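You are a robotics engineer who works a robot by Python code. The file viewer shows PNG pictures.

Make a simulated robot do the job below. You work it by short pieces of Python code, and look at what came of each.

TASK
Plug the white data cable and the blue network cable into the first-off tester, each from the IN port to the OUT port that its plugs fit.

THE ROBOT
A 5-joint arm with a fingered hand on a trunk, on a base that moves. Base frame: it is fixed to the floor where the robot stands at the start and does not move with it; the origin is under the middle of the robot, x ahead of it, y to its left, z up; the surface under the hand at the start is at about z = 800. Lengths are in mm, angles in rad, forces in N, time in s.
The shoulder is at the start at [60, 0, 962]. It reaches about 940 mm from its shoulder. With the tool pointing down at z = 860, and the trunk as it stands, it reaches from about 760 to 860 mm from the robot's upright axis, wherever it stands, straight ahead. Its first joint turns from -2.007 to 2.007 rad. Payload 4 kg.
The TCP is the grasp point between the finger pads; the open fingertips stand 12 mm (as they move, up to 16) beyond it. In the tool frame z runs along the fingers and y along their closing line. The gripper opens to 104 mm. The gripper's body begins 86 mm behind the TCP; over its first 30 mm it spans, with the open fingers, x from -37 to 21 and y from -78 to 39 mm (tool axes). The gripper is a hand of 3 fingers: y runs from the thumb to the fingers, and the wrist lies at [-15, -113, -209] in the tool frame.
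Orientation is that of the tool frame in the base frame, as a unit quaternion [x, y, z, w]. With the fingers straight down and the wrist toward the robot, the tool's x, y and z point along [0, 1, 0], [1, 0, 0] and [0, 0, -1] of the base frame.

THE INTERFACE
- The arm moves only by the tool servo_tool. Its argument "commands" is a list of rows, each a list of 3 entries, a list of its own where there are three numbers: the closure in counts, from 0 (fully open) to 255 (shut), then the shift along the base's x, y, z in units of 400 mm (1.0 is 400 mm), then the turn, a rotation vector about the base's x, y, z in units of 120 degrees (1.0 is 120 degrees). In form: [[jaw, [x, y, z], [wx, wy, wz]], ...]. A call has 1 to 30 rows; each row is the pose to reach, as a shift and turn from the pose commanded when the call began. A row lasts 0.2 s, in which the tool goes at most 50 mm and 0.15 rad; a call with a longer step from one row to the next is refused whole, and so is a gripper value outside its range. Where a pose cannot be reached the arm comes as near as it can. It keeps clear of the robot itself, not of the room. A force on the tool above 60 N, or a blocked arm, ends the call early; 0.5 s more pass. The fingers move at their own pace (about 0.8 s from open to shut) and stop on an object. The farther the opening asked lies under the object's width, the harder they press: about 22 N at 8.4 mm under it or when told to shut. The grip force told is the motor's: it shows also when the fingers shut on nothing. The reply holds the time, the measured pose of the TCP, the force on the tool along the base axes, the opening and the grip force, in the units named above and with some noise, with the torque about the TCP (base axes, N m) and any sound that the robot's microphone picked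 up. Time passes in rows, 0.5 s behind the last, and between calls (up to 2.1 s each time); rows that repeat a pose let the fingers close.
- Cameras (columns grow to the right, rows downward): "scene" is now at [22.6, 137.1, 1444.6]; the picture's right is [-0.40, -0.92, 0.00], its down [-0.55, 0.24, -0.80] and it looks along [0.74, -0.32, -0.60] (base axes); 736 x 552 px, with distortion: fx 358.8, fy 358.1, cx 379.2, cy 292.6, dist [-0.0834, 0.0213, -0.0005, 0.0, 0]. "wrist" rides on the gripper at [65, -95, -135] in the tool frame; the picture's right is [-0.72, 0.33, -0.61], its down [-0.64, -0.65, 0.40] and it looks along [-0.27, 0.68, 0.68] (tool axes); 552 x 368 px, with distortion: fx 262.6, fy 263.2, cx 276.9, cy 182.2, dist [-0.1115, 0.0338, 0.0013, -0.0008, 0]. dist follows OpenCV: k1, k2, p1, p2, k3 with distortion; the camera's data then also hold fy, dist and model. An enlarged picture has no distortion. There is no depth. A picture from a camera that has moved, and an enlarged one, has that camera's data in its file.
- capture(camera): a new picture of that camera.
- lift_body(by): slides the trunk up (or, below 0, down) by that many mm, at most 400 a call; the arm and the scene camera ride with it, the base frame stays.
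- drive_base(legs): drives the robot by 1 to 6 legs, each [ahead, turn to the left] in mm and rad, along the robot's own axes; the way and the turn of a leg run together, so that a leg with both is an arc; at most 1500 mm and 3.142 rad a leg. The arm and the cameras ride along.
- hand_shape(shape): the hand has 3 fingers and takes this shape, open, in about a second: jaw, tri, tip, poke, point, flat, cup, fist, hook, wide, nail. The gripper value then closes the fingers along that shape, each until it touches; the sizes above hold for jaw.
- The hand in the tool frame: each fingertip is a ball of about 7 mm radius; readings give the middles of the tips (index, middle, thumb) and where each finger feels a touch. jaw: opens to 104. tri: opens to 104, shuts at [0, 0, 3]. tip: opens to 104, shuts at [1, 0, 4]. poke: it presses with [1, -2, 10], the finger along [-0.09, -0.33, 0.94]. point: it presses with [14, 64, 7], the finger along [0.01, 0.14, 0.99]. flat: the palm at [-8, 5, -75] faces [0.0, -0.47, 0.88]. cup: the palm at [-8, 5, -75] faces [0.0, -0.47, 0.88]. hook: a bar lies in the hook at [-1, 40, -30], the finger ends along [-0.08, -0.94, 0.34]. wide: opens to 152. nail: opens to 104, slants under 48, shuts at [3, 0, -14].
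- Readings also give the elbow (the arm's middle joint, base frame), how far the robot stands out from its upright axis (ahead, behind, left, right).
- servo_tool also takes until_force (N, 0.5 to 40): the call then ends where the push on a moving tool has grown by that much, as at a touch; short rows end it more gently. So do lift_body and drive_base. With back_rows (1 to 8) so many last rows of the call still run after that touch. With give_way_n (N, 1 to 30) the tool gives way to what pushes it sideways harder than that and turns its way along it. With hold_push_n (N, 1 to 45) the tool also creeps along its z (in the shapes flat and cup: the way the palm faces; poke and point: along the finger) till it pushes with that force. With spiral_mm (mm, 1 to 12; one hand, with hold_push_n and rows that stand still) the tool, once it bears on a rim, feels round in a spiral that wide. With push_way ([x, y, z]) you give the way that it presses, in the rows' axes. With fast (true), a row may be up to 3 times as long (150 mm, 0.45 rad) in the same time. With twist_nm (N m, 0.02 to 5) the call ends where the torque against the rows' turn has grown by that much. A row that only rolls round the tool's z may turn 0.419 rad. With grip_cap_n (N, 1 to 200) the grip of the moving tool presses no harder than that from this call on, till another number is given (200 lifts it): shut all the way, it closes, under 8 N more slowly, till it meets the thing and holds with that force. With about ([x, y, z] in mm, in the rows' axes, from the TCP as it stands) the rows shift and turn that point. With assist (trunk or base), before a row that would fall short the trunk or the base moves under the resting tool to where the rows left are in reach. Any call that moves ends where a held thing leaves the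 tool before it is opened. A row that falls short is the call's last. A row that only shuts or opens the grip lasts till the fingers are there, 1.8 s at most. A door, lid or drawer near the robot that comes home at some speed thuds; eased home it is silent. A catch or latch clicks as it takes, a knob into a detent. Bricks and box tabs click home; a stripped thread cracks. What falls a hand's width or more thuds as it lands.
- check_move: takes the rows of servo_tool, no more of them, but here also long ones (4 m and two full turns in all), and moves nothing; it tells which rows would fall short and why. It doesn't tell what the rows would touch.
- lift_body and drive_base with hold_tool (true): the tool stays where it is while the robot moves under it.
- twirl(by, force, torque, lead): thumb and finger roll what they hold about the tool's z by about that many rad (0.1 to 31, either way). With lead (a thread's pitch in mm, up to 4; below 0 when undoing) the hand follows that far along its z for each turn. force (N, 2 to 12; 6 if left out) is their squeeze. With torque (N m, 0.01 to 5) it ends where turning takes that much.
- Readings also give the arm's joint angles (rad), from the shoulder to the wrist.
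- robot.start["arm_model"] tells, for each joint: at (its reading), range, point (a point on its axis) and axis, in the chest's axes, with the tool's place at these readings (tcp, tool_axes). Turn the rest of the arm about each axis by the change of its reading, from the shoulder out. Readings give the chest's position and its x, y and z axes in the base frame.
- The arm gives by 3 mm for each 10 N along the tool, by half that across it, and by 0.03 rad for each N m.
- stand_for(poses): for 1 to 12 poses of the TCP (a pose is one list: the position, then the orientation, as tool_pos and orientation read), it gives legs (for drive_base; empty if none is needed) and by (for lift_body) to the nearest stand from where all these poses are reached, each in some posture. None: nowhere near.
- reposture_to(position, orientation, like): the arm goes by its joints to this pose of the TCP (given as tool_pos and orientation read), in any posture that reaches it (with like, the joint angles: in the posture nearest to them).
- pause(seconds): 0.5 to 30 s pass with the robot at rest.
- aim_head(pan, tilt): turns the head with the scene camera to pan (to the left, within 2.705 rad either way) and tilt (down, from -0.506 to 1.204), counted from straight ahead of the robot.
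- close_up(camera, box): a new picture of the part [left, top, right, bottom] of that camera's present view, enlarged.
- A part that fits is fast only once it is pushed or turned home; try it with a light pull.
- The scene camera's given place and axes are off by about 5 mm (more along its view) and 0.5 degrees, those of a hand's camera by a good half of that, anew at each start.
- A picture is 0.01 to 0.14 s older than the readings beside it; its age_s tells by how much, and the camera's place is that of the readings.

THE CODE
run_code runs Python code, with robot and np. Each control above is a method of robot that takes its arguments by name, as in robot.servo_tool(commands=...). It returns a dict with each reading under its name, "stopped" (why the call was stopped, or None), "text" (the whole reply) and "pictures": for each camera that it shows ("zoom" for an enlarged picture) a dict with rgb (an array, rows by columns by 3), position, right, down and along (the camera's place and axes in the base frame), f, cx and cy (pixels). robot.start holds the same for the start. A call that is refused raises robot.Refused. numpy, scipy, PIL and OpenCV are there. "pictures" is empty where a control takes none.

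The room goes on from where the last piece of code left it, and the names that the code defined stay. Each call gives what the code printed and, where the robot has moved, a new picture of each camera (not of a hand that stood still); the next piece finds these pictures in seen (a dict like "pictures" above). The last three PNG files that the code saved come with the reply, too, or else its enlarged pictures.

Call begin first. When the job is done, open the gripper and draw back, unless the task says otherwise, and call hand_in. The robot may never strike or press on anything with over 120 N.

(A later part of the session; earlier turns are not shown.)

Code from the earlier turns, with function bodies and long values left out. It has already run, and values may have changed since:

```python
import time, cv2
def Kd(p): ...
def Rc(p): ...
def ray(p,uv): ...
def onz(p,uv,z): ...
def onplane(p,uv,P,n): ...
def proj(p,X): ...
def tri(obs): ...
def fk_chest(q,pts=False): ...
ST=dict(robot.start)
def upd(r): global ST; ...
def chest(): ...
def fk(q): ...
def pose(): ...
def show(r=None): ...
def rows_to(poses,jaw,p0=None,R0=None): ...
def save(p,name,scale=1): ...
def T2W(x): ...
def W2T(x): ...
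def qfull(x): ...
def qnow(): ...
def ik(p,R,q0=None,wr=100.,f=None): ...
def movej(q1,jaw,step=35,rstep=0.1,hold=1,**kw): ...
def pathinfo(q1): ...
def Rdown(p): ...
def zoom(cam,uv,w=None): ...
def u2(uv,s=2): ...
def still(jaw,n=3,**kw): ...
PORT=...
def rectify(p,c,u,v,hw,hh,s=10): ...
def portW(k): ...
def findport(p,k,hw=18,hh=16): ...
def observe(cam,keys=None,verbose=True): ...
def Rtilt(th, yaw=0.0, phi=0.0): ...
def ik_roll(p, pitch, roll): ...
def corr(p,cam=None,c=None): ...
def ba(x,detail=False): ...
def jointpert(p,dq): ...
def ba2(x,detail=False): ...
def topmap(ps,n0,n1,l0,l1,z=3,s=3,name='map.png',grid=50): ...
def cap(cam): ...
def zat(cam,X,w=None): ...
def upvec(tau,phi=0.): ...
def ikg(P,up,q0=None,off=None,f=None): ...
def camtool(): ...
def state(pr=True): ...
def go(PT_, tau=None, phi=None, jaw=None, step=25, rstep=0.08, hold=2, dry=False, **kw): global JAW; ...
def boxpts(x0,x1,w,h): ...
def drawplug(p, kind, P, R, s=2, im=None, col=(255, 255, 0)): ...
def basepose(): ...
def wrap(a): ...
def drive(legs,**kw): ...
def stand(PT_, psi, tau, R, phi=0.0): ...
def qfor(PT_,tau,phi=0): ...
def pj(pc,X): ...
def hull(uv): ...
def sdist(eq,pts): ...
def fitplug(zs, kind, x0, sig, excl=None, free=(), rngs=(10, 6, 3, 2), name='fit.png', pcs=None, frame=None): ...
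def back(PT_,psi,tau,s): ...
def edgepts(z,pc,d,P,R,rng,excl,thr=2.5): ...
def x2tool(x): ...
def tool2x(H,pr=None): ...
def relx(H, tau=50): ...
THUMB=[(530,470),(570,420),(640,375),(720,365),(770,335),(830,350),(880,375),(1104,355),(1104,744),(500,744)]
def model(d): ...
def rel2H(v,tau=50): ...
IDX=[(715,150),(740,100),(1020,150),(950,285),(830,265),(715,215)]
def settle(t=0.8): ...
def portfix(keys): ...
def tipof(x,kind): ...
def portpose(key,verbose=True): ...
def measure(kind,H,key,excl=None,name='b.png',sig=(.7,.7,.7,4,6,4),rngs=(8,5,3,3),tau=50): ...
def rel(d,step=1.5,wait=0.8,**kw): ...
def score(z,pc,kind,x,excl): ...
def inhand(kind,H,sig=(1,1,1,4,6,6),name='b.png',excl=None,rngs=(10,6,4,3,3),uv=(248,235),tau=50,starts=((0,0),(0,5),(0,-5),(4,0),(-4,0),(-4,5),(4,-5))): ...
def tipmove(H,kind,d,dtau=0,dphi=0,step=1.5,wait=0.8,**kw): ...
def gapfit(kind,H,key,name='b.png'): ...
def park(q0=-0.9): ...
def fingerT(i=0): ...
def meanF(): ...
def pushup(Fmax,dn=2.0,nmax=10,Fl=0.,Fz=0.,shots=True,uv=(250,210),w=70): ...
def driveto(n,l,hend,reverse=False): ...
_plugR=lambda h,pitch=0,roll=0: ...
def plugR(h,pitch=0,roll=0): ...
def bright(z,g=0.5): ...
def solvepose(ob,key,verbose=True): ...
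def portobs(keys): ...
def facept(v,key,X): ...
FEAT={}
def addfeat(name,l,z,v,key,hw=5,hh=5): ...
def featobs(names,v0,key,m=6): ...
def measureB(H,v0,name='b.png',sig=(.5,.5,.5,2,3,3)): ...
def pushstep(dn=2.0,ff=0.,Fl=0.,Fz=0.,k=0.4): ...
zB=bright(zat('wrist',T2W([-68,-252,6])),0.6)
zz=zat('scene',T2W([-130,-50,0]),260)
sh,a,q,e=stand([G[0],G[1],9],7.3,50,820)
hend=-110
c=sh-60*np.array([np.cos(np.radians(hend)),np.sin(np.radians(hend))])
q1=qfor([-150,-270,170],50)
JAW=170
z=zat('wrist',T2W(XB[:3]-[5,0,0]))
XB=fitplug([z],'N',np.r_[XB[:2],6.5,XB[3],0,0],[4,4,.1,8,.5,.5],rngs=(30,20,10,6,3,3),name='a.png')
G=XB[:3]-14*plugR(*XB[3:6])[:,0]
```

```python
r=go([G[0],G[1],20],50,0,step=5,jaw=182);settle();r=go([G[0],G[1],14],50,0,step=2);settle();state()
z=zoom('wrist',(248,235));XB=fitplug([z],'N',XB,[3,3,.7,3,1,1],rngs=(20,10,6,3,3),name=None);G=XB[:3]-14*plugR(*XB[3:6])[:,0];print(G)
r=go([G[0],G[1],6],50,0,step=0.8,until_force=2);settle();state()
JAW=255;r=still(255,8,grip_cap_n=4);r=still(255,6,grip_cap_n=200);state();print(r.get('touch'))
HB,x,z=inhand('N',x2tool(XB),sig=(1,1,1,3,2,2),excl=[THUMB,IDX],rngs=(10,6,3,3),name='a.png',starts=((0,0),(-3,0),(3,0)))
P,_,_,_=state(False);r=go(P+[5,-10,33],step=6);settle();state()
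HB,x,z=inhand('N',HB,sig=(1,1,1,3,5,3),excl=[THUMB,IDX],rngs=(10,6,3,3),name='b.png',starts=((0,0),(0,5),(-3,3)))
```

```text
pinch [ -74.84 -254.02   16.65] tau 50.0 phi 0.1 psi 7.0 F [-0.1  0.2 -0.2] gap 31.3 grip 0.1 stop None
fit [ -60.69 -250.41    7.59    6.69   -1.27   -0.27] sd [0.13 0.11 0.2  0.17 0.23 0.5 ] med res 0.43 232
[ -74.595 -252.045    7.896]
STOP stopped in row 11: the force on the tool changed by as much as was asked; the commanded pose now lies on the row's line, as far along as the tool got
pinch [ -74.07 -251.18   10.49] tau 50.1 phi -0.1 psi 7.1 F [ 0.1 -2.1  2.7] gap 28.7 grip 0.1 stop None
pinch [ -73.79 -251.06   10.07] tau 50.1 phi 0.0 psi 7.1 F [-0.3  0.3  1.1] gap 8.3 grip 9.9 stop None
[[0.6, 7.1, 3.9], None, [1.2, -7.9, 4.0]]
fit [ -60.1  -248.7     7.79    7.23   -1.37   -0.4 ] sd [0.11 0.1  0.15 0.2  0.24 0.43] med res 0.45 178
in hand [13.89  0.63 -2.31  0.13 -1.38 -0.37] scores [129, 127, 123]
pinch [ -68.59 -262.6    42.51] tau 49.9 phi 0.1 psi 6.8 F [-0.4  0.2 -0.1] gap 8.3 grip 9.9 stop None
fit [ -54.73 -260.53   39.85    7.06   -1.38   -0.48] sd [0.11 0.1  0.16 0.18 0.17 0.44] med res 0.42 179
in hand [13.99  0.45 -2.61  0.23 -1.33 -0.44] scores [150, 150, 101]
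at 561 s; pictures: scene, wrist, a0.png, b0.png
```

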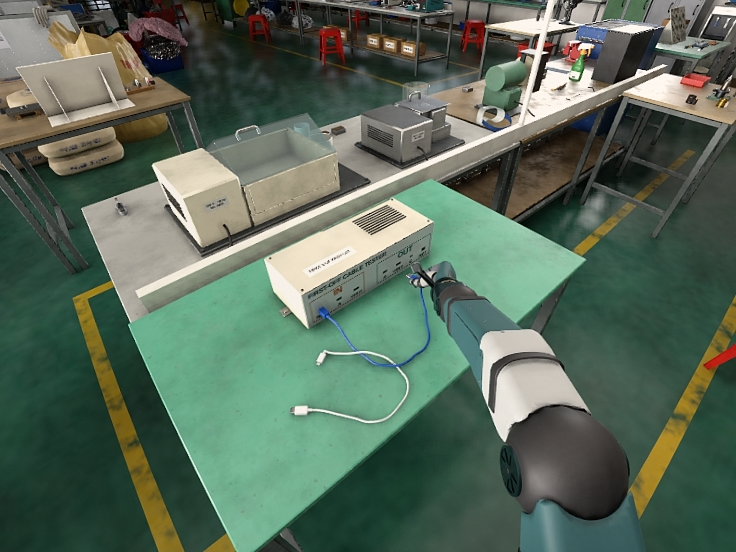

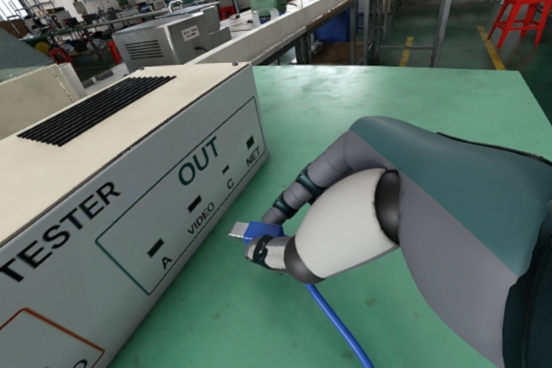

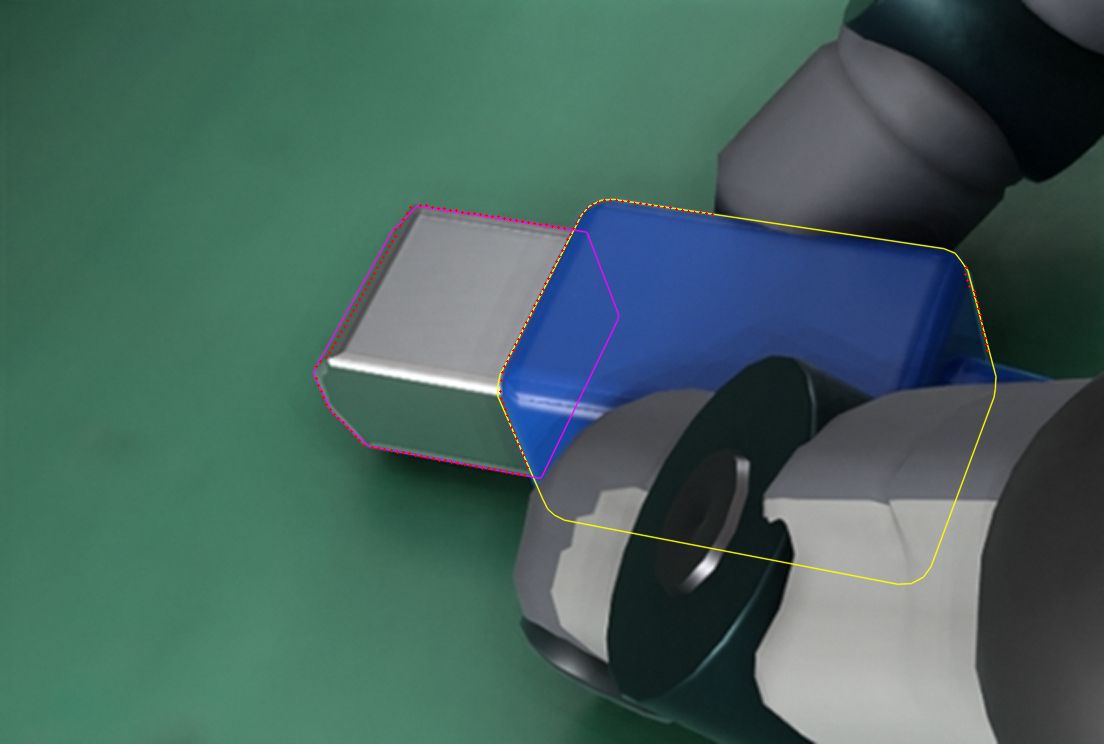

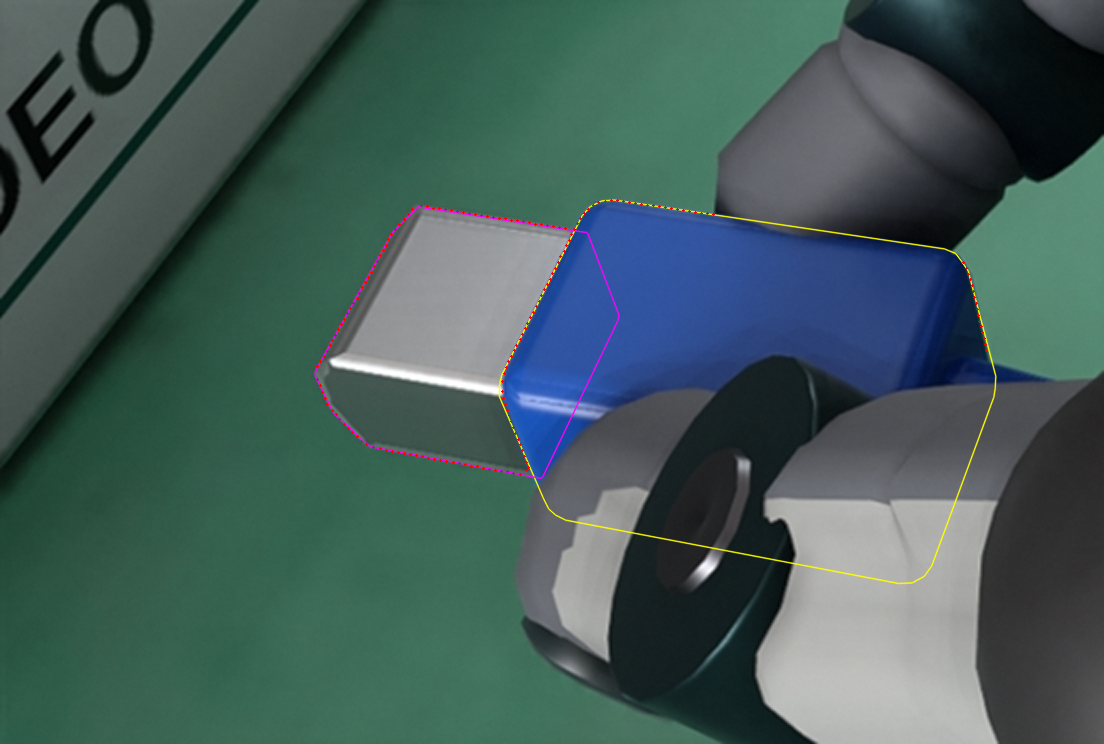

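```python
r=go([-110,-290,43],50,0,step=8);settle();state()
r=drive([[0,15]],hold_tool=True);state();print(r['text'].split('\n')[-1]);print(qnow())
```

```text
pinch [-110.55 -289.15   41.89] tau 50.1 phi 0.3 psi 3.4 F [ 1.5  0.1 -1.1] gap 8.3 grip 10.0 stop None
base (array([-728.707,  269.868]), np.float64(-95.20219679871452)) [162.9, 161.1, -2.091] [163.2, 161.8, 961.0] None
pinch [-112.16 -291.68   42.98] tau 50.1 phi 0.3 psi 2.9 F [ 1.2  0.1 -0.7] gap 8.4 grip 9.7 stop None
head pan, tilt: [1.203, 0.799]
[-0.93   0.888  0.     1.318  0.    -0.101  1.1  ]
at 567 s; pictures: scene, wrist
```

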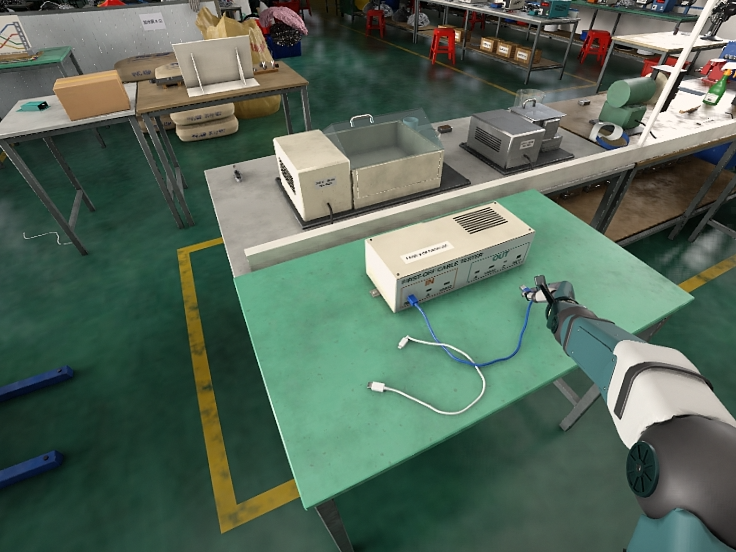

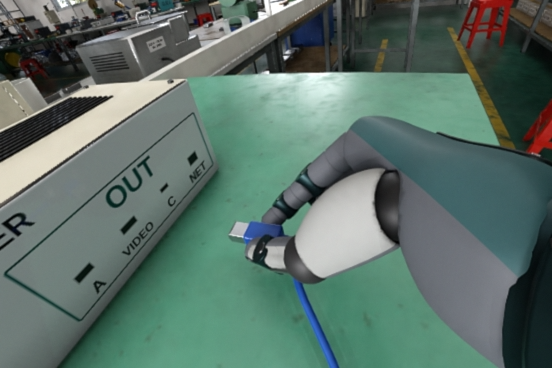

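```python
def shoulder():
    b,h=basepose();return b+60*np.array([np.cos(np.radians(h)),np.sin(np.radians(h))])
def turn_hold(h1,HOLD,tau,maxstep=22):
    while True:
        b,h=basepose();d=wrap(h1-h)
        if abs(d)<1: break
        r=drive([[0,np.clip(d,-maxstep,maxstep)]],hold_tool=True);go(HOLD,tau,0,step=8,hold=1)
        if r['stopped']: break
sh,a,q,e=stand([-20,-360,43],-1.5,50,835);b,h=basepose();d=sh-b;h1=np.degrees(np.arctan2(d[1],d[0]));print(sh,h1,np.linalg.norm(d)-60)
HOLD=[-110,-295,43];turn_hold(h1,HOLD,50)
r=drive([[np.linalg.norm(d)-60,0]],hold_tool=True);state();print(shoulder())
r=go([-60,-350,43],50,0,step=10);r=go([-42,-359,43],50,0,step=4);settle();state()
r=upd(robot.aim_head(pan=-0.2,tilt=0.8))
def measureA(kind,H,key,v0=np.zeros(6),excl=None,name='b.png',sig=(.7,.7,.7,3,5,3),rngs=(8,5,3,3),tau=50,starts=((0,0),(0,4),(-3,2),(3,-2)),feats=(),own=True):
    ob=portobs([k for k in PORT if own or k!=key])+(featobs(feats,v0,key) if feats else []);v=solvepose(ob,key)
    H,x,z=inhand(kind,H,sig=sig,excl=excl or [THUMB,IDX],rngs=rngs,name=name,tau=tau,starts=starts)
    e=tipof(x,kind)-np.r_[0,PORT[key][:2]]-v[:3];print(len(ob),'refs; TIP rel port',e.round(2),'angles',x[3:6].round(1));return H,v,e
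HB,v,e=measureA('N',HB,'oN',feats=['TR','BR'])
```

```text
[-628.324  211.985] -29.9684668548275 55.87573486586055
base (array([-728.84 ,  269.917]), np.float64(-81.24928704032212)) [161.9, 163.6, -1.851] [163.1, 161.9, 961.0] None
base (array([-728.749,  269.958]), np.float64(-69.39852547008354)) [164.9, 161.5, -1.646] [163.2, 161.9, 961.0] None
base (array([-728.931,  269.875]), np.float64(-59.55337057726786)) [163.3, 163.0, -1.469] [163.0, 161.9, 961.0] None
base (array([-728.798,  269.826]), np.float64(-49.58121983599299)) [161.8, 163.2, -1.294] [163.1, 161.8, 961.0] None
base (array([-728.889,  269.784]), np.float64(-39.833240843458896)) [159.1, 161.0, -1.131] [163.0, 161.8, 961.0] None
base (array([-728.931,  269.875]), np.float64(-30.14166819015597)) [163.6, 167.5, -0.956] [163.0, 161.9, 961.0] None
base (array([-699.202,  252.406]), np.float64(-30.174987942129313)) [186.4, 133.5, -0.96] [182.7, 133.6, 961.7] None
pinch [-108.64 -293.81   42.71] tau 49.8 phi 0.3 psi -2.2 F [ 0.3  0.3 -0.3] gap 7.5 grip 9.6 stop None
[-647.332  222.247]
pinch [ -40.95 -359.36   41.47] tau 49.9 phi -0.1 psi -2.2 F [ 0.3  0.9 -0.3] gap 7.5 grip 10.0 stop None
TR 0.99; BR 0.98; 
tester offset [3.   0.74 1.09] mrad [3.5 2.2 8. ] sd [0.09 0.07 0.1 ] res px [ 0.2 -0.  -1.5  0.2  0.2 -0.   0.4 -0.1]
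fit [ -26.26 -359.22   38.5    -3.14   -0.25    0.6 ] sd [0.07 0.08 0.12 0.18 0.25 0.44] med res 0.42 192
in hand [14.63  0.78 -2.94 -0.98 -0.17  0.54] scores [141, 141, 141, 141]
4 refs; TIP rel port [-15.99  -0.69  -2.94] angles [-3.1 -0.2  0.6]
at 593 s; pictures: scene, wrist, b0.png
```

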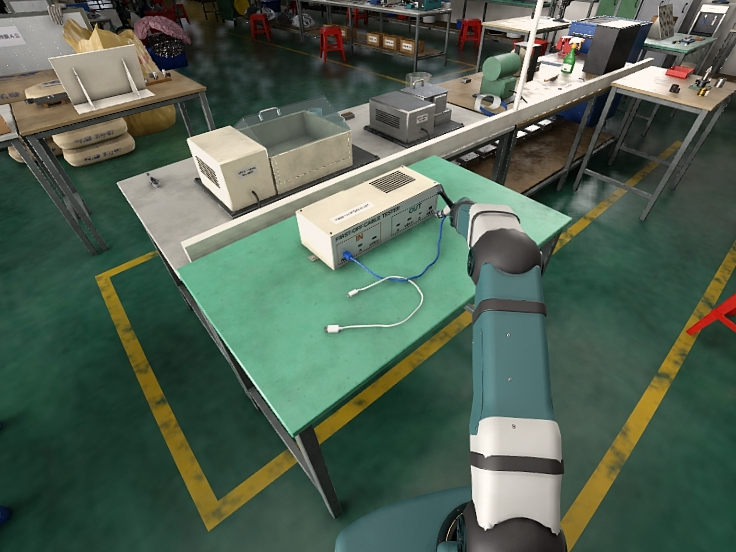

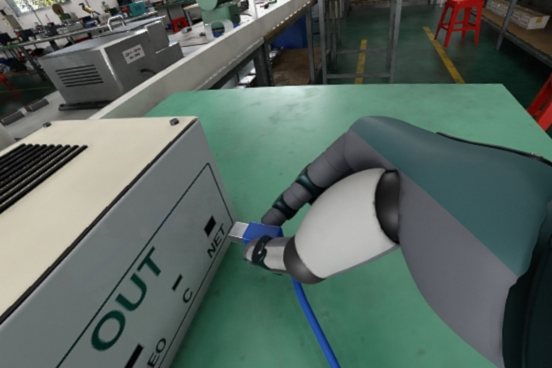

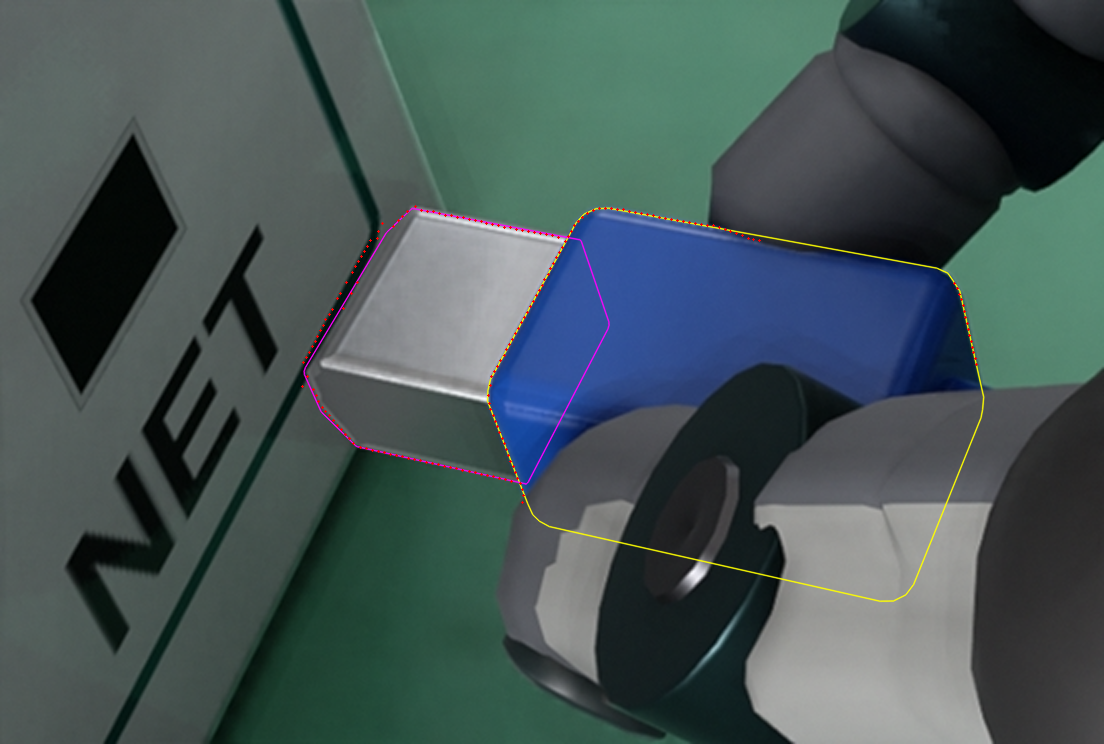

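```python
v1=solvepose(portobs(list(PORT)),'oN')
r=go([-75,-275,50],50,0,step=10);settle();state()
ob=portobs(list(PORT));print(len(ob));v=solvepose(ob,'oN')
OLD=dict(FEAT)
addfeat('TR',-383,77.5,v,'oN',4,4);addfeat('BR',-383,15.5,v,'oN',4,4);addfeat('T',-371,24,v,'oN',3.8,6);addfeat('Nn',-350,23.5,v,'oN',5,6)
addfeat('OUT_T',-311,68,v,'oN',8,9);addfeat('OUT_O',-279,68,v,'oN',9,9);addfeat('Cc',-315,23.5,v,'oN',6,6.5);addfeat('EO',-281,23.5,v,'oN',7,6)
save(np.hstack([cv2.copyMakeBorder(F[1],0,200-F[1].shape[0],0,6,0) for F in list(FEAT.values())+[OLD['TR'],OLD['BR']]]),'a.png')
```

```text
tester offset [2.82 0.68 1.08] mrad [-0.4 -0.   0.6] sd [0.24 0.2  0.32] res px [-0. -0.  0.  0.]
pinch [ -75.88 -274.64   49.81] tau 50.0 phi 0.0 psi 0.3 F [-0.6  0.5 -0.6] gap 8.4 grip 10.1 stop None
4
tester offset [1.98 1.13 1.45] mrad [-0.1 -0.   0.5] sd [0.11 0.12 0.11] res px [-0.   0.   0.2 -0.1 -0.2  0.2  0.1 -0.1]
at 597 s; pictures: scene, wrist, a.png
```

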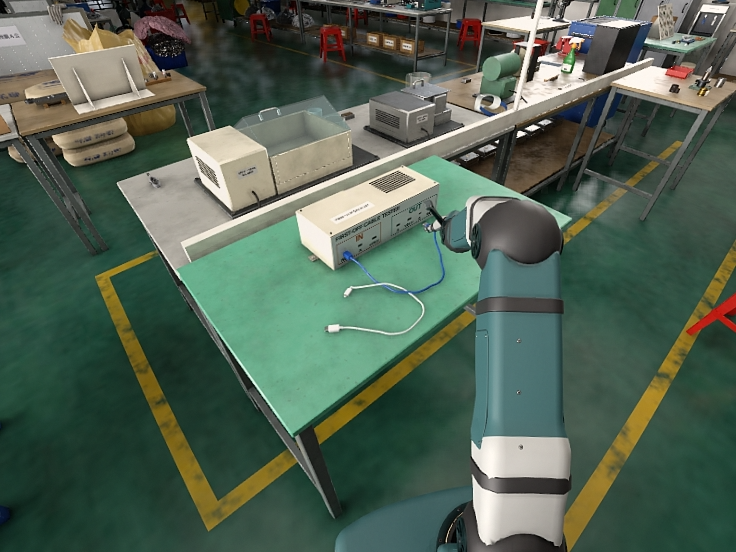

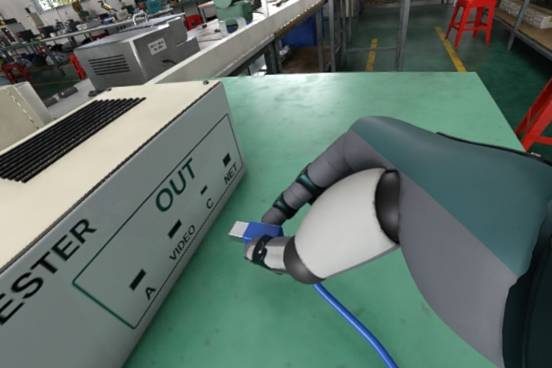

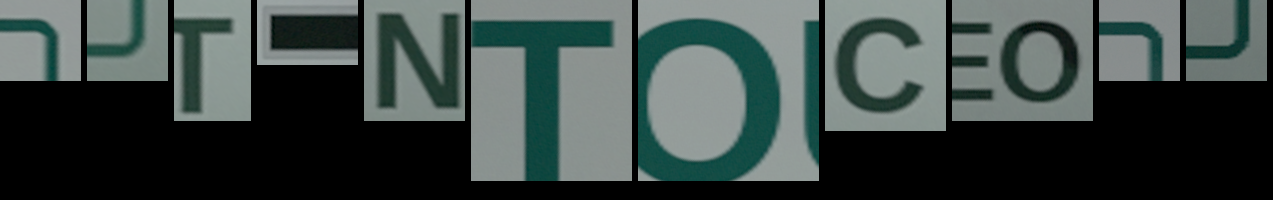

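```python
FS=['TR','OUT_T','OUT_O','Cc','EO']
r=go([-60,-350,44],50,0,step=10);r=go([-34,-359,44.3],50,0,step=4);settle();state()
HB,v,e=measureA('N',HB,'oN',v,feats=FS,name=None,starts=((0,0),(0,4)))
r=rel([-3-e[0],-e[1]-0.2,-e[2]],step=1)
HB,v,e=measureA('N',HB,'oN',v,feats=FS,own=False,starts=((0,0),(0,4)))
```

```text
pinch [ -34.11 -359.69   44.66] tau 50.2 phi -0.2 psi -1.9 F [ 0.1 -0.3 -0.4] gap 8.4 grip 10.1 stop None
TR 0.99; OUT_T 1.0; OUT_O 1.0; Cc 1.0; EO 0.98; 
tester offset [1.77 0.69 2.1 ] mrad [ 0.2 -0.1  1.7] sd [0.05 0.03 0.07] res px [ 0.3 -1.9 -0.3 -0.7  0.1  0.4  0.1  0.4 -0.2 -0.1  0.   0.4 -0.1  0.2]
in hand [14.44  0.31 -2.73 -1.   -0.75  0.79] scores [143, 113]
7 refs; TIP rel port [-8.14 -1.23 -0.54] angles [-2.9 -0.5  1. ]
pinch [ -29.93 -358.8    45.09] tau 50.1 phi -0.0 psi -1.6 F [-0.5 -0.6 -0.3] gap 9.1 grip 9.5 stop None
   mean F [ 0.14  0.11 -0.16] torque [-0.01, 0.01, -0.01] touch [[0.8, 6.6, 4.6], None, [0.7, -7.8, 3.5]]
TR 0.99; OUT_T 1.0; OUT_O 0.99; Cc 0.99; EO 0.98; 
tester offset [0.65 0.61 1.38] mrad [-1.1  2.1  1. ] sd [0.05 0.03 0.07] res px [-0.1 -2.   0.1 -0.1  0.1  0.6 -0.1 -0.2 -0.2  0.7  0.2  0. ]
fit [ -15.72 -358.59   42.23   -1.3    -0.52    0.12] sd [0.07 0.09 0.12 0.15 0.16 0.42] med res 0.39 178
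in hand [14.18  0.63 -2.87  0.31 -0.65  0.1 ] scores [154, 154]
6 refs; TIP rel port [-3.08  0.51  0.46] angles [-1.3 -0.5  0.1]
at 605 s; pictures: scene, wrist, b0.png
```

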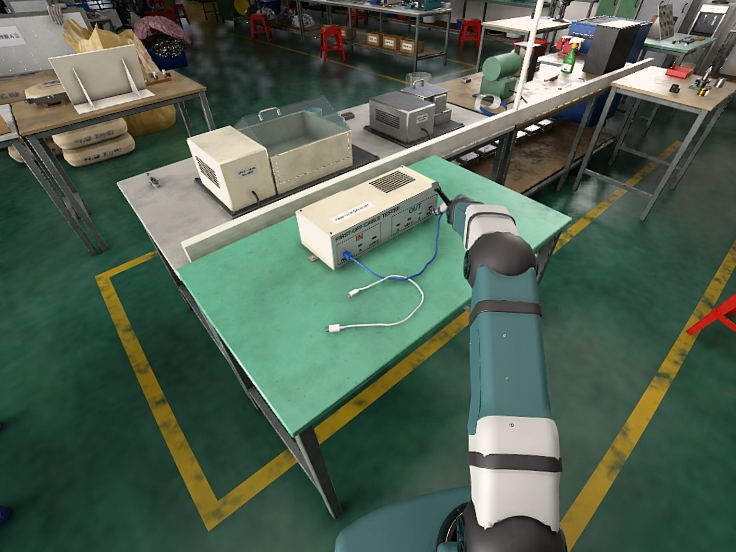

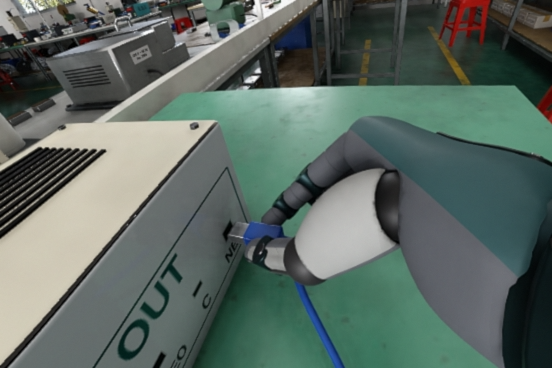

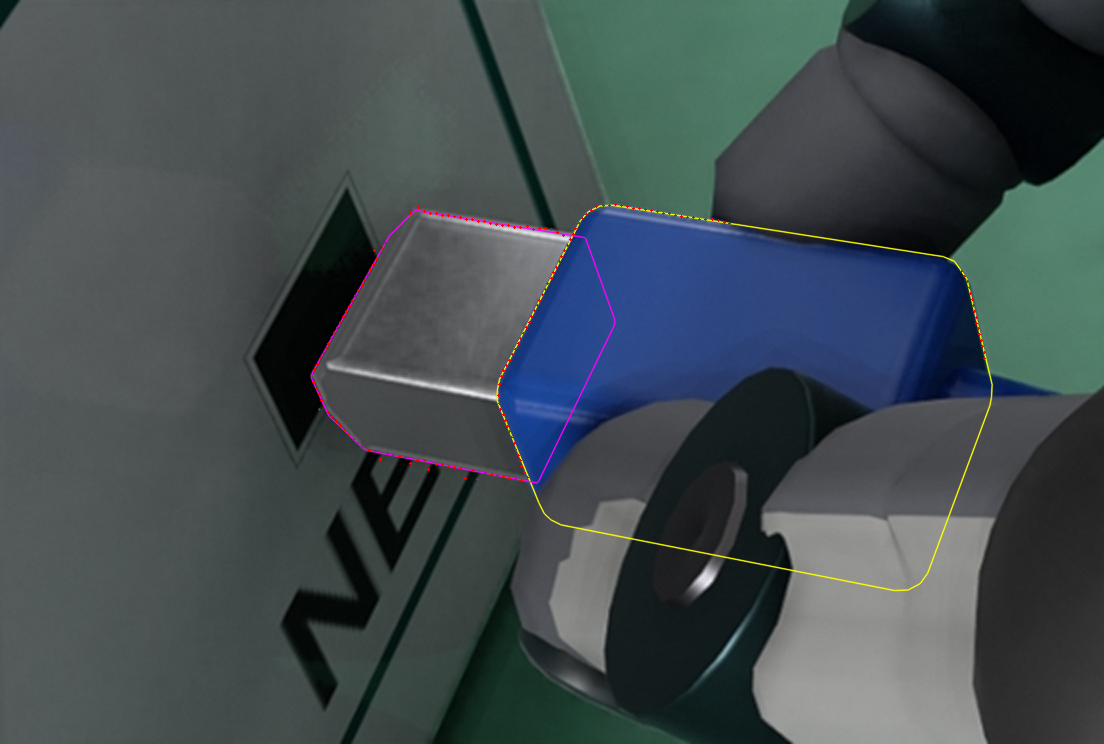

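```python
r=rel([1.5,-0.8,-0.2],step=0.6,until_force=3);z=zoom('wrist',(248,235));save(z,'a.png',2)
r=rel([6,0,0],step=0.6,until_force=3);z=zoom('wrist',(248,235));save(z,'b.png',2)
```

```text
pinch [ -29.3  -359.79   44.68] tau 50.2 phi -0.0 psi -1.6 F [-0.2 -0.1  0.2] gap 9.1 grip 10.2 stop None
   mean F [-0.27 -0.08 -0.27] torque [0.01, 0.02, -0.03] touch [[1.6, 6.6, 4.2], None, [1.1, -8.3, 3.5]]
pinch [ -21.74 -360.57   43.76] tau 50.0 phi 0.1 psi -1.3 F [-0.8  0.2 -0.2] gap 7.9 grip 9.6 stop None
   mean F [-1.56  0.12 -0.25] torque [0.03, 0.03, -0.01] touch [[1.0, 7.4, 4.0], None, [1.4, -7.9, 2.7]]
at 611 s; pictures: scene, wrist, a.png, b.png
```

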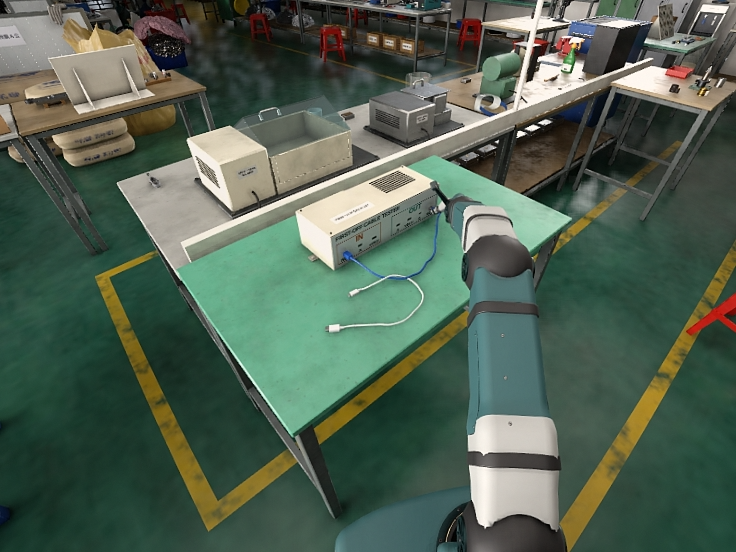

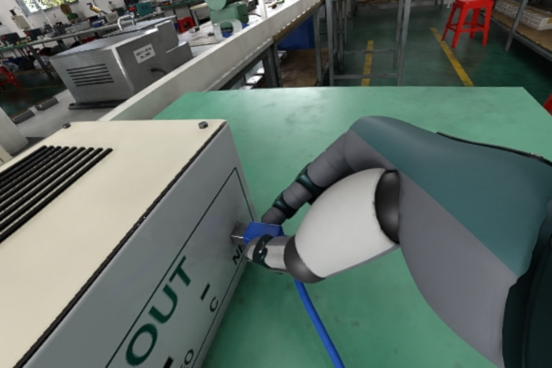

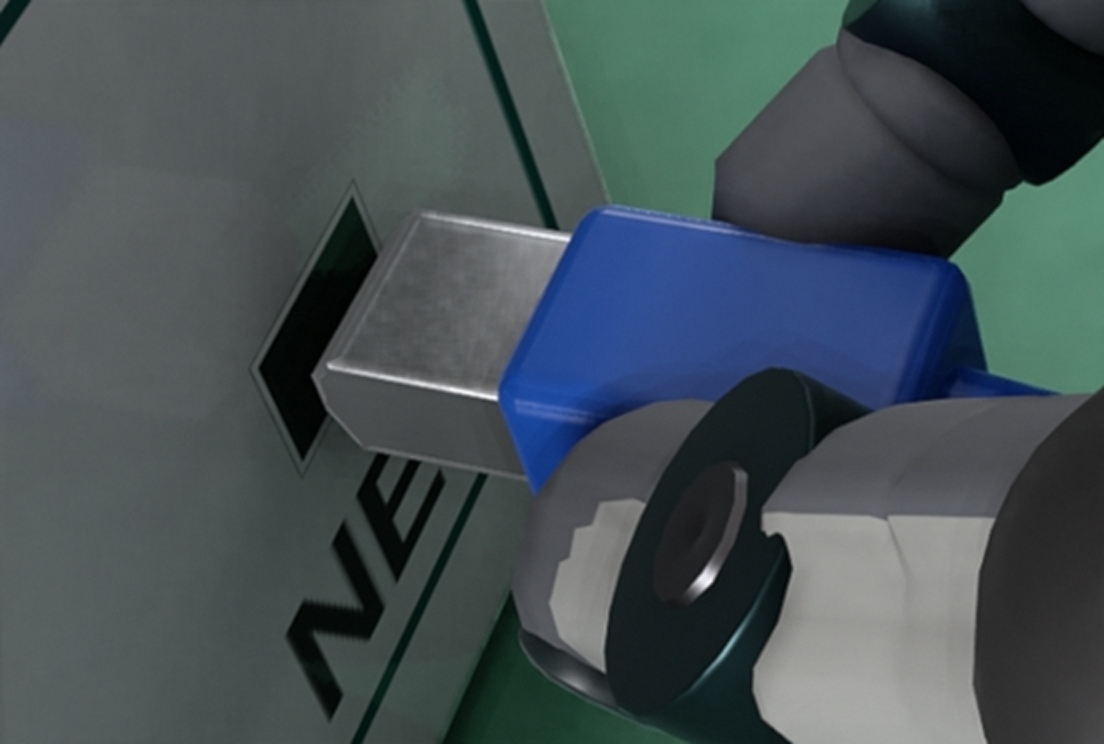

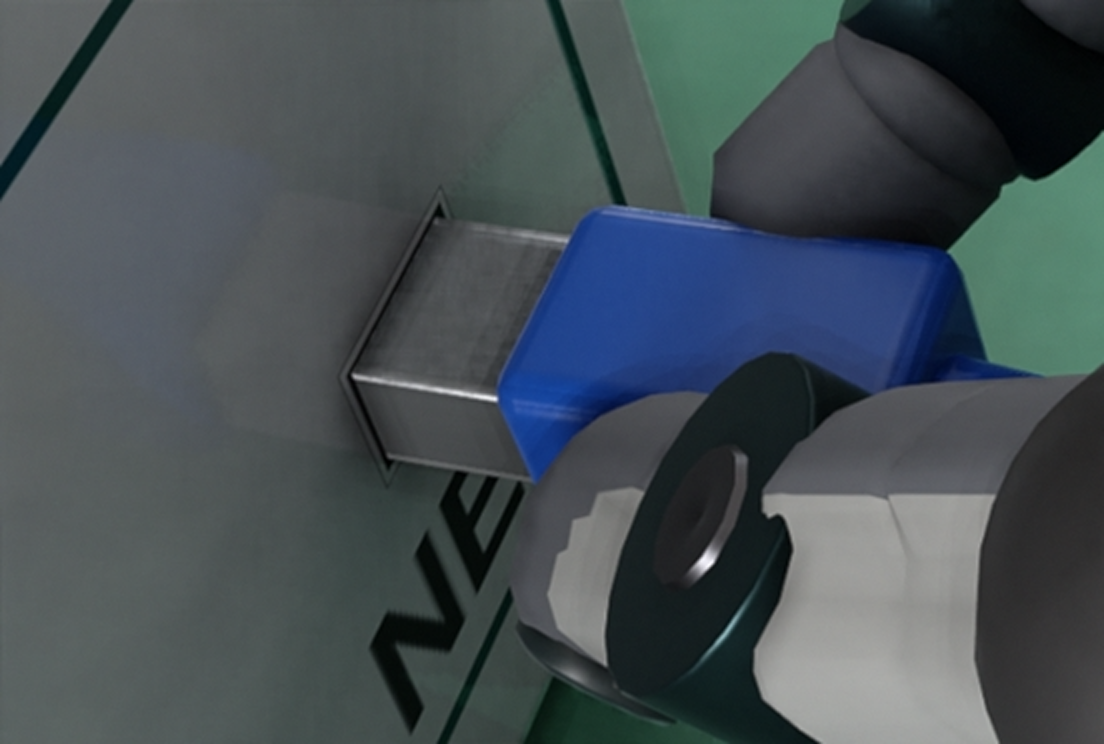

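```python
def feed(n,Fmax,dn=2.0,ff=0.2):
    ims=[]
    for i in range(n):
        r=pushstep(dn,ff=ff);ims.append(zoom('wrist',(248,235),70)['rgb'])
        if 'heard' in r or meanF()[0]<-Fmax: break
    while len(ims)%2: ims.append(ims[0]*0)
    save(np.vstack([np.hstack(ims[i:i+2]) for i in range(0,len(ims),2)]),'a.png');return r
r=feed(6,10)
```

```text
pinch [ -21.74 -359.11   45.49] tau 50.2 phi -0.1 psi -1.2 F [-2.6 -1.4 -1. ] gap 6.9 grip 22.4 stop None
   mean F [-2.74 -1.17 -0.29] torque [0.0, 0.01, -0.02] touch [[0.7, 8.1, 4.2], None, [0.9, -6.2, 2.8]]
pinch [ -19.2  -359.56   44.57] tau 50.1 phi -0.1 psi -1.1 F [-4.7 -1.5  0.1] gap 7.6 grip 21.9 stop None
   mean F [-4.88 -0.23 -0.49] torque [-0.04, 0.0, 0.0] touch [[1.6, 7.8, 3.9], None, [0.8, -7.5, 3.0]]
pinch [ -18.46 -359.44   45.48] tau 50.1 phi -0.1 psi -1.1 F [-5.4 -0.9 -0.6] gap 7.8 grip 22.6 stop None
   mean F [-5.24 -0.89 -0.49] torque [0.01, 0.04, 0.0] touch [[0.9, 7.0, 3.9], None, [1.3, -7.0, 2.8]]
pinch [ -16.93 -359.48   44.83] tau 50.2 phi -0.0 psi -1.0 F [-8.2 -1.6 -0.1] gap 7.8 grip 22.4 stop None
   mean F [-8.68 -0.97 -0.03] torque [-0.02, 0.02, 0.0] touch [[1.9, 7.8, 4.1], None, [1.7, -7.3, 3.2]]
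pinch [ -16.61 -359.55   45.01] tau 49.9 phi 0.1 psi -0.9 F [-12.6  -1.2   0.3] gap 7.6 grip 21.7 stop None
   mean F [-11.78  -0.91  -0.4 ] torque [-0.06, 0.01, -0.01] touch [[1.7, 7.7, 4.0], None, [1.1, -8.3, 2.6]]
at 621 s; pictures: scene, wrist, a.png
```

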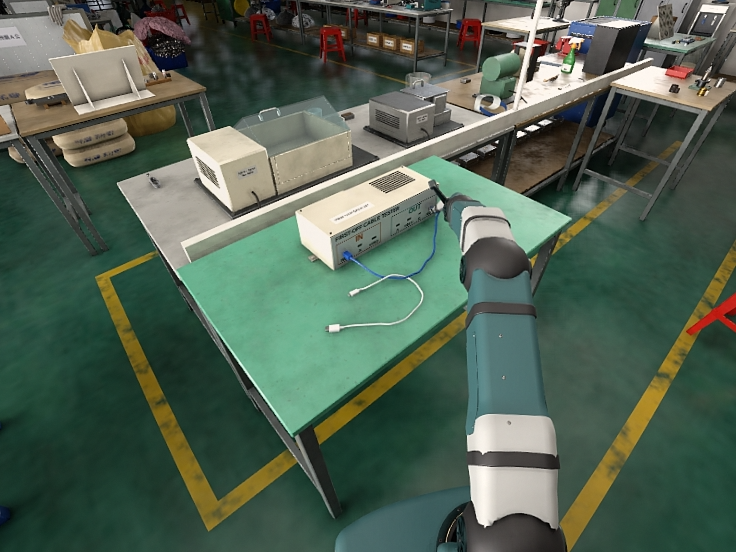

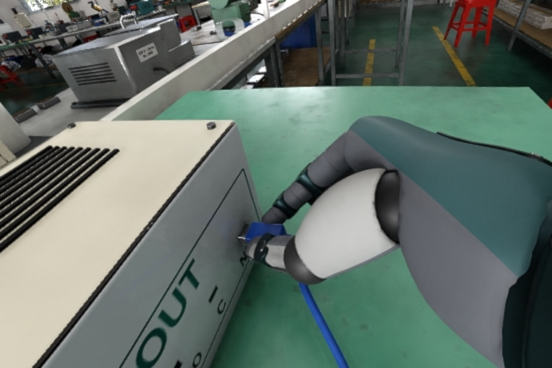

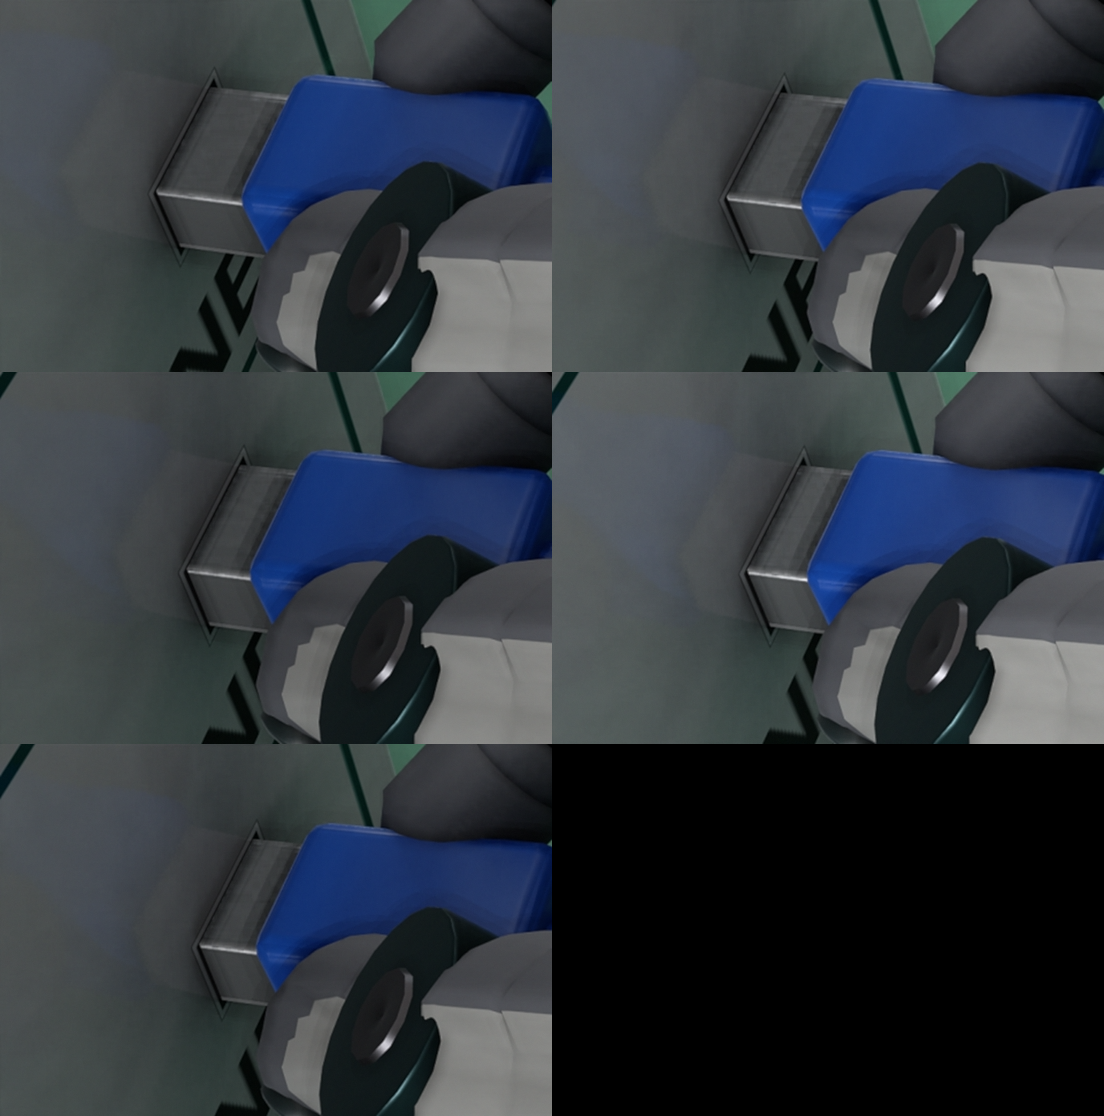

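```python
r=feed(3,15.5,dn=1.8,ff=0.1);print(ST['fingertips'])
```

```text
pinch [ -15.85 -359.68   43.12] tau 49.9 phi -0.1 psi -0.9 F [-12.5  -0.7  -1.1] gap 7.6 grip 22.1 stop None
   mean F [-12.58  -0.52  -0.21] torque [0.0, 0.07, -0.02] touch [[1.5, 6.7, 4.4], None, [1.5, -7.7, 2.8]]
pinch [ -15.97 -359.84   43.82] tau 49.9 phi -0.3 psi -0.9 F [-15.   -1.1   0. ] gap 7.6 grip 21.8 stop None
   mean F [-15.64  -0.54  -0.2 ] torque [-0.02, -0.02, 0.0] touch [[1.4, 7.2, 3.9], None, [0.8, -6.5, 2.9]]
[[1.2, 10.7, 4.6], [-9.3, -2.0, -59.2], [0.7, -12.2, 3.2]]
at 625 s; pictures: scene, wrist, a.png
```

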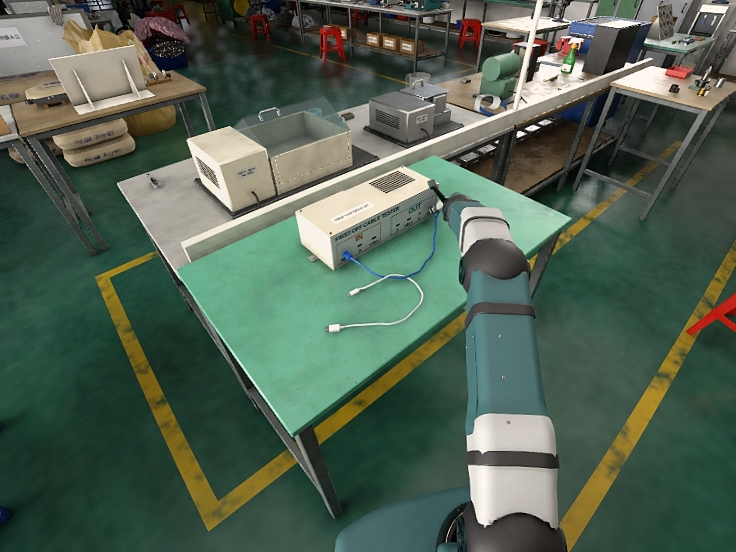

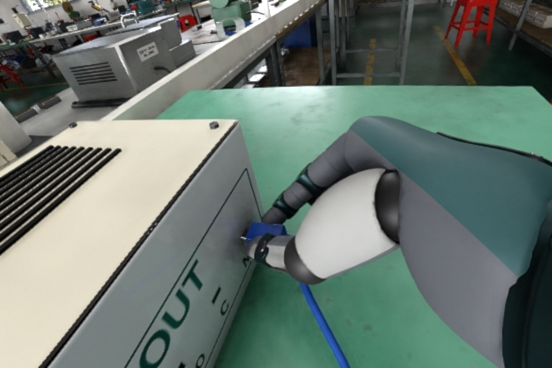

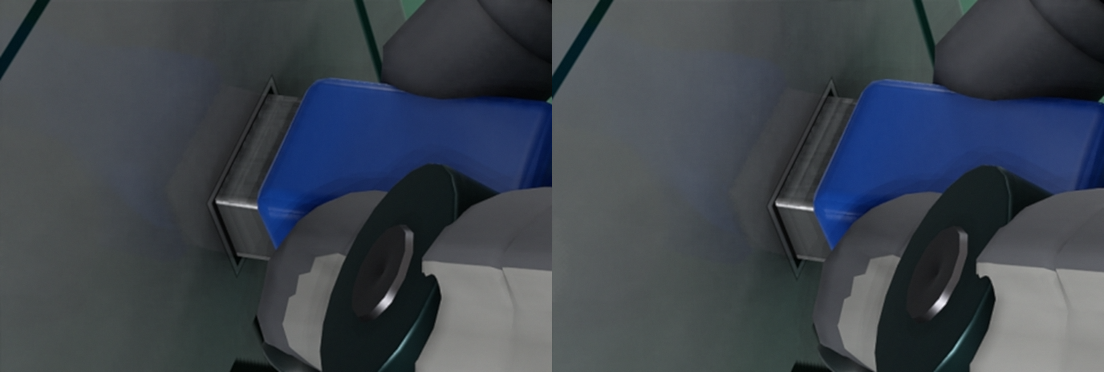

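```python
def unload():
    for i in range(5):
        F=meanF()
        if abs(F[0])<1.5: break
        rel([0.5*F[0],0.3*F[1]+0.1*F[0],0.3*F[2]],step=1.5)
unload()
JAW=195;r=still(JAW,5);state()
r=rel([-35,-10,22],step=5);P,_,_,_=state(False);r=go(P,45,0);settle()
v=solvepose(portobs(['oV','oC'])+featobs(FS,v,'oN'),'oN')
z=zat('wrist',T2W([-15,-360,42]))
x=fitplug([z],'N',np.r_[np.array([-3.5,-360,40.2])+v[:3],0,0,0],[1,.3,.3,4,4,3],rngs=(12,8,5,3,3),name='b.png');print(x[:3]-v[:3])
rear=x[:3]-24*plugR(*x[3:6])[:,0];print(rear)
P,_,_,_=state(False);tgt=rear+[-15,0.8,8];d=tgt-fingerT()
r=go(P+[d[0]-4,d[1],0],step=8);r=go(P+d,step=4,until_force=3);settle();r=rel(tgt-fingerT(),until_force=3);print(fingerT(),tgt)
r=rel([10,1,0],step=0.7,until_force=4);print(fingerT())
z=zoom('wrist',(255,215),110);save(z,'a.png',2)
```

```text
pinch [ -15.82 -360.05   42.91] tau 49.9 phi 0.0 psi -0.9 F [-1.4  0.2 -1. ] gap 7.6 grip 22.1 stop None
   mean F [-1.3   0.7  -1.27] torque [-0.06, 0.01, 0.06] touch [[0.1, 6.5, 4.1], None, [2.0, -8.1, 3.3]]
pinch [ -15.92 -360.37   43.08] tau 49.9 phi -0.0 psi -0.9 F [0.  0.  0.7] gap 24.7 grip 0.0 stop None
pinch [ -50.3  -371.72   65.79] tau 50.0 phi 0.1 psi -3.1 F [-0.6 -0.6 -0.8] gap 24.7 grip 0.1 stop None
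   mean F [0.07 0.28 0.13] torque [0.02, -0.01, 0.01] touch [[0.1, 6.5, 4.1], None, [2.0, -8.1, 3.3]]
TR 0.99; OUT_T 1.0; OUT_O 0.98; Cc 0.99; 
tester offset [ 1.19 -0.16  1.59] mrad [0.9 0.9 0.8] sd [0.07 0.06 0.09] res px [ 0.2 -2.   0.1 -0.1 -0.4  0.4  0.2 -0.1 -0.2  0.9]
fit [  -2.28 -360.45   40.7    -0.39   -1.96    0.11] sd [0.13 0.1  0.19 0.27 0.53 0.45] med res 0.43 195
[  -3.475 -360.29    39.114]
[ -26.267 -360.291   41.527]
pinch [ -42.17 -340.39   49.4 ] tau 45.3 phi 0.1 psi 0.8 F [ 0.   0.  -0.1] gap 25.8 grip 0.0 stop None
   mean F [ 0.08 -0.07 -0.06] torque [-0.01, 0.01, 0.01] touch [[-3.1, 19.7, 12.7], None, None]
[ -41.586 -360.484   48.435] [ -41.267 -359.491   49.527]
STOP stopped in row 15: the force on the tool changed by as much as was asked; the commanded pose now lies on the row's line, as far along as the tool got
pinch [ -35.53 -339.13   49.65] tau 45.1 phi 0.1 psi 1.4 F [-1.6  0.4  0.5] gap 24.8 grip 0.1 stop None
   mean F [-1.5   0.24  1.  ] torque [-0.03, 0.02, -0.04] touch [[-1.2, 21.0, 11.3], None, None]
[ -35.177 -359.533   49.25 ]
at 644 s; pictures: scene, wrist, b0.png, a.png
```

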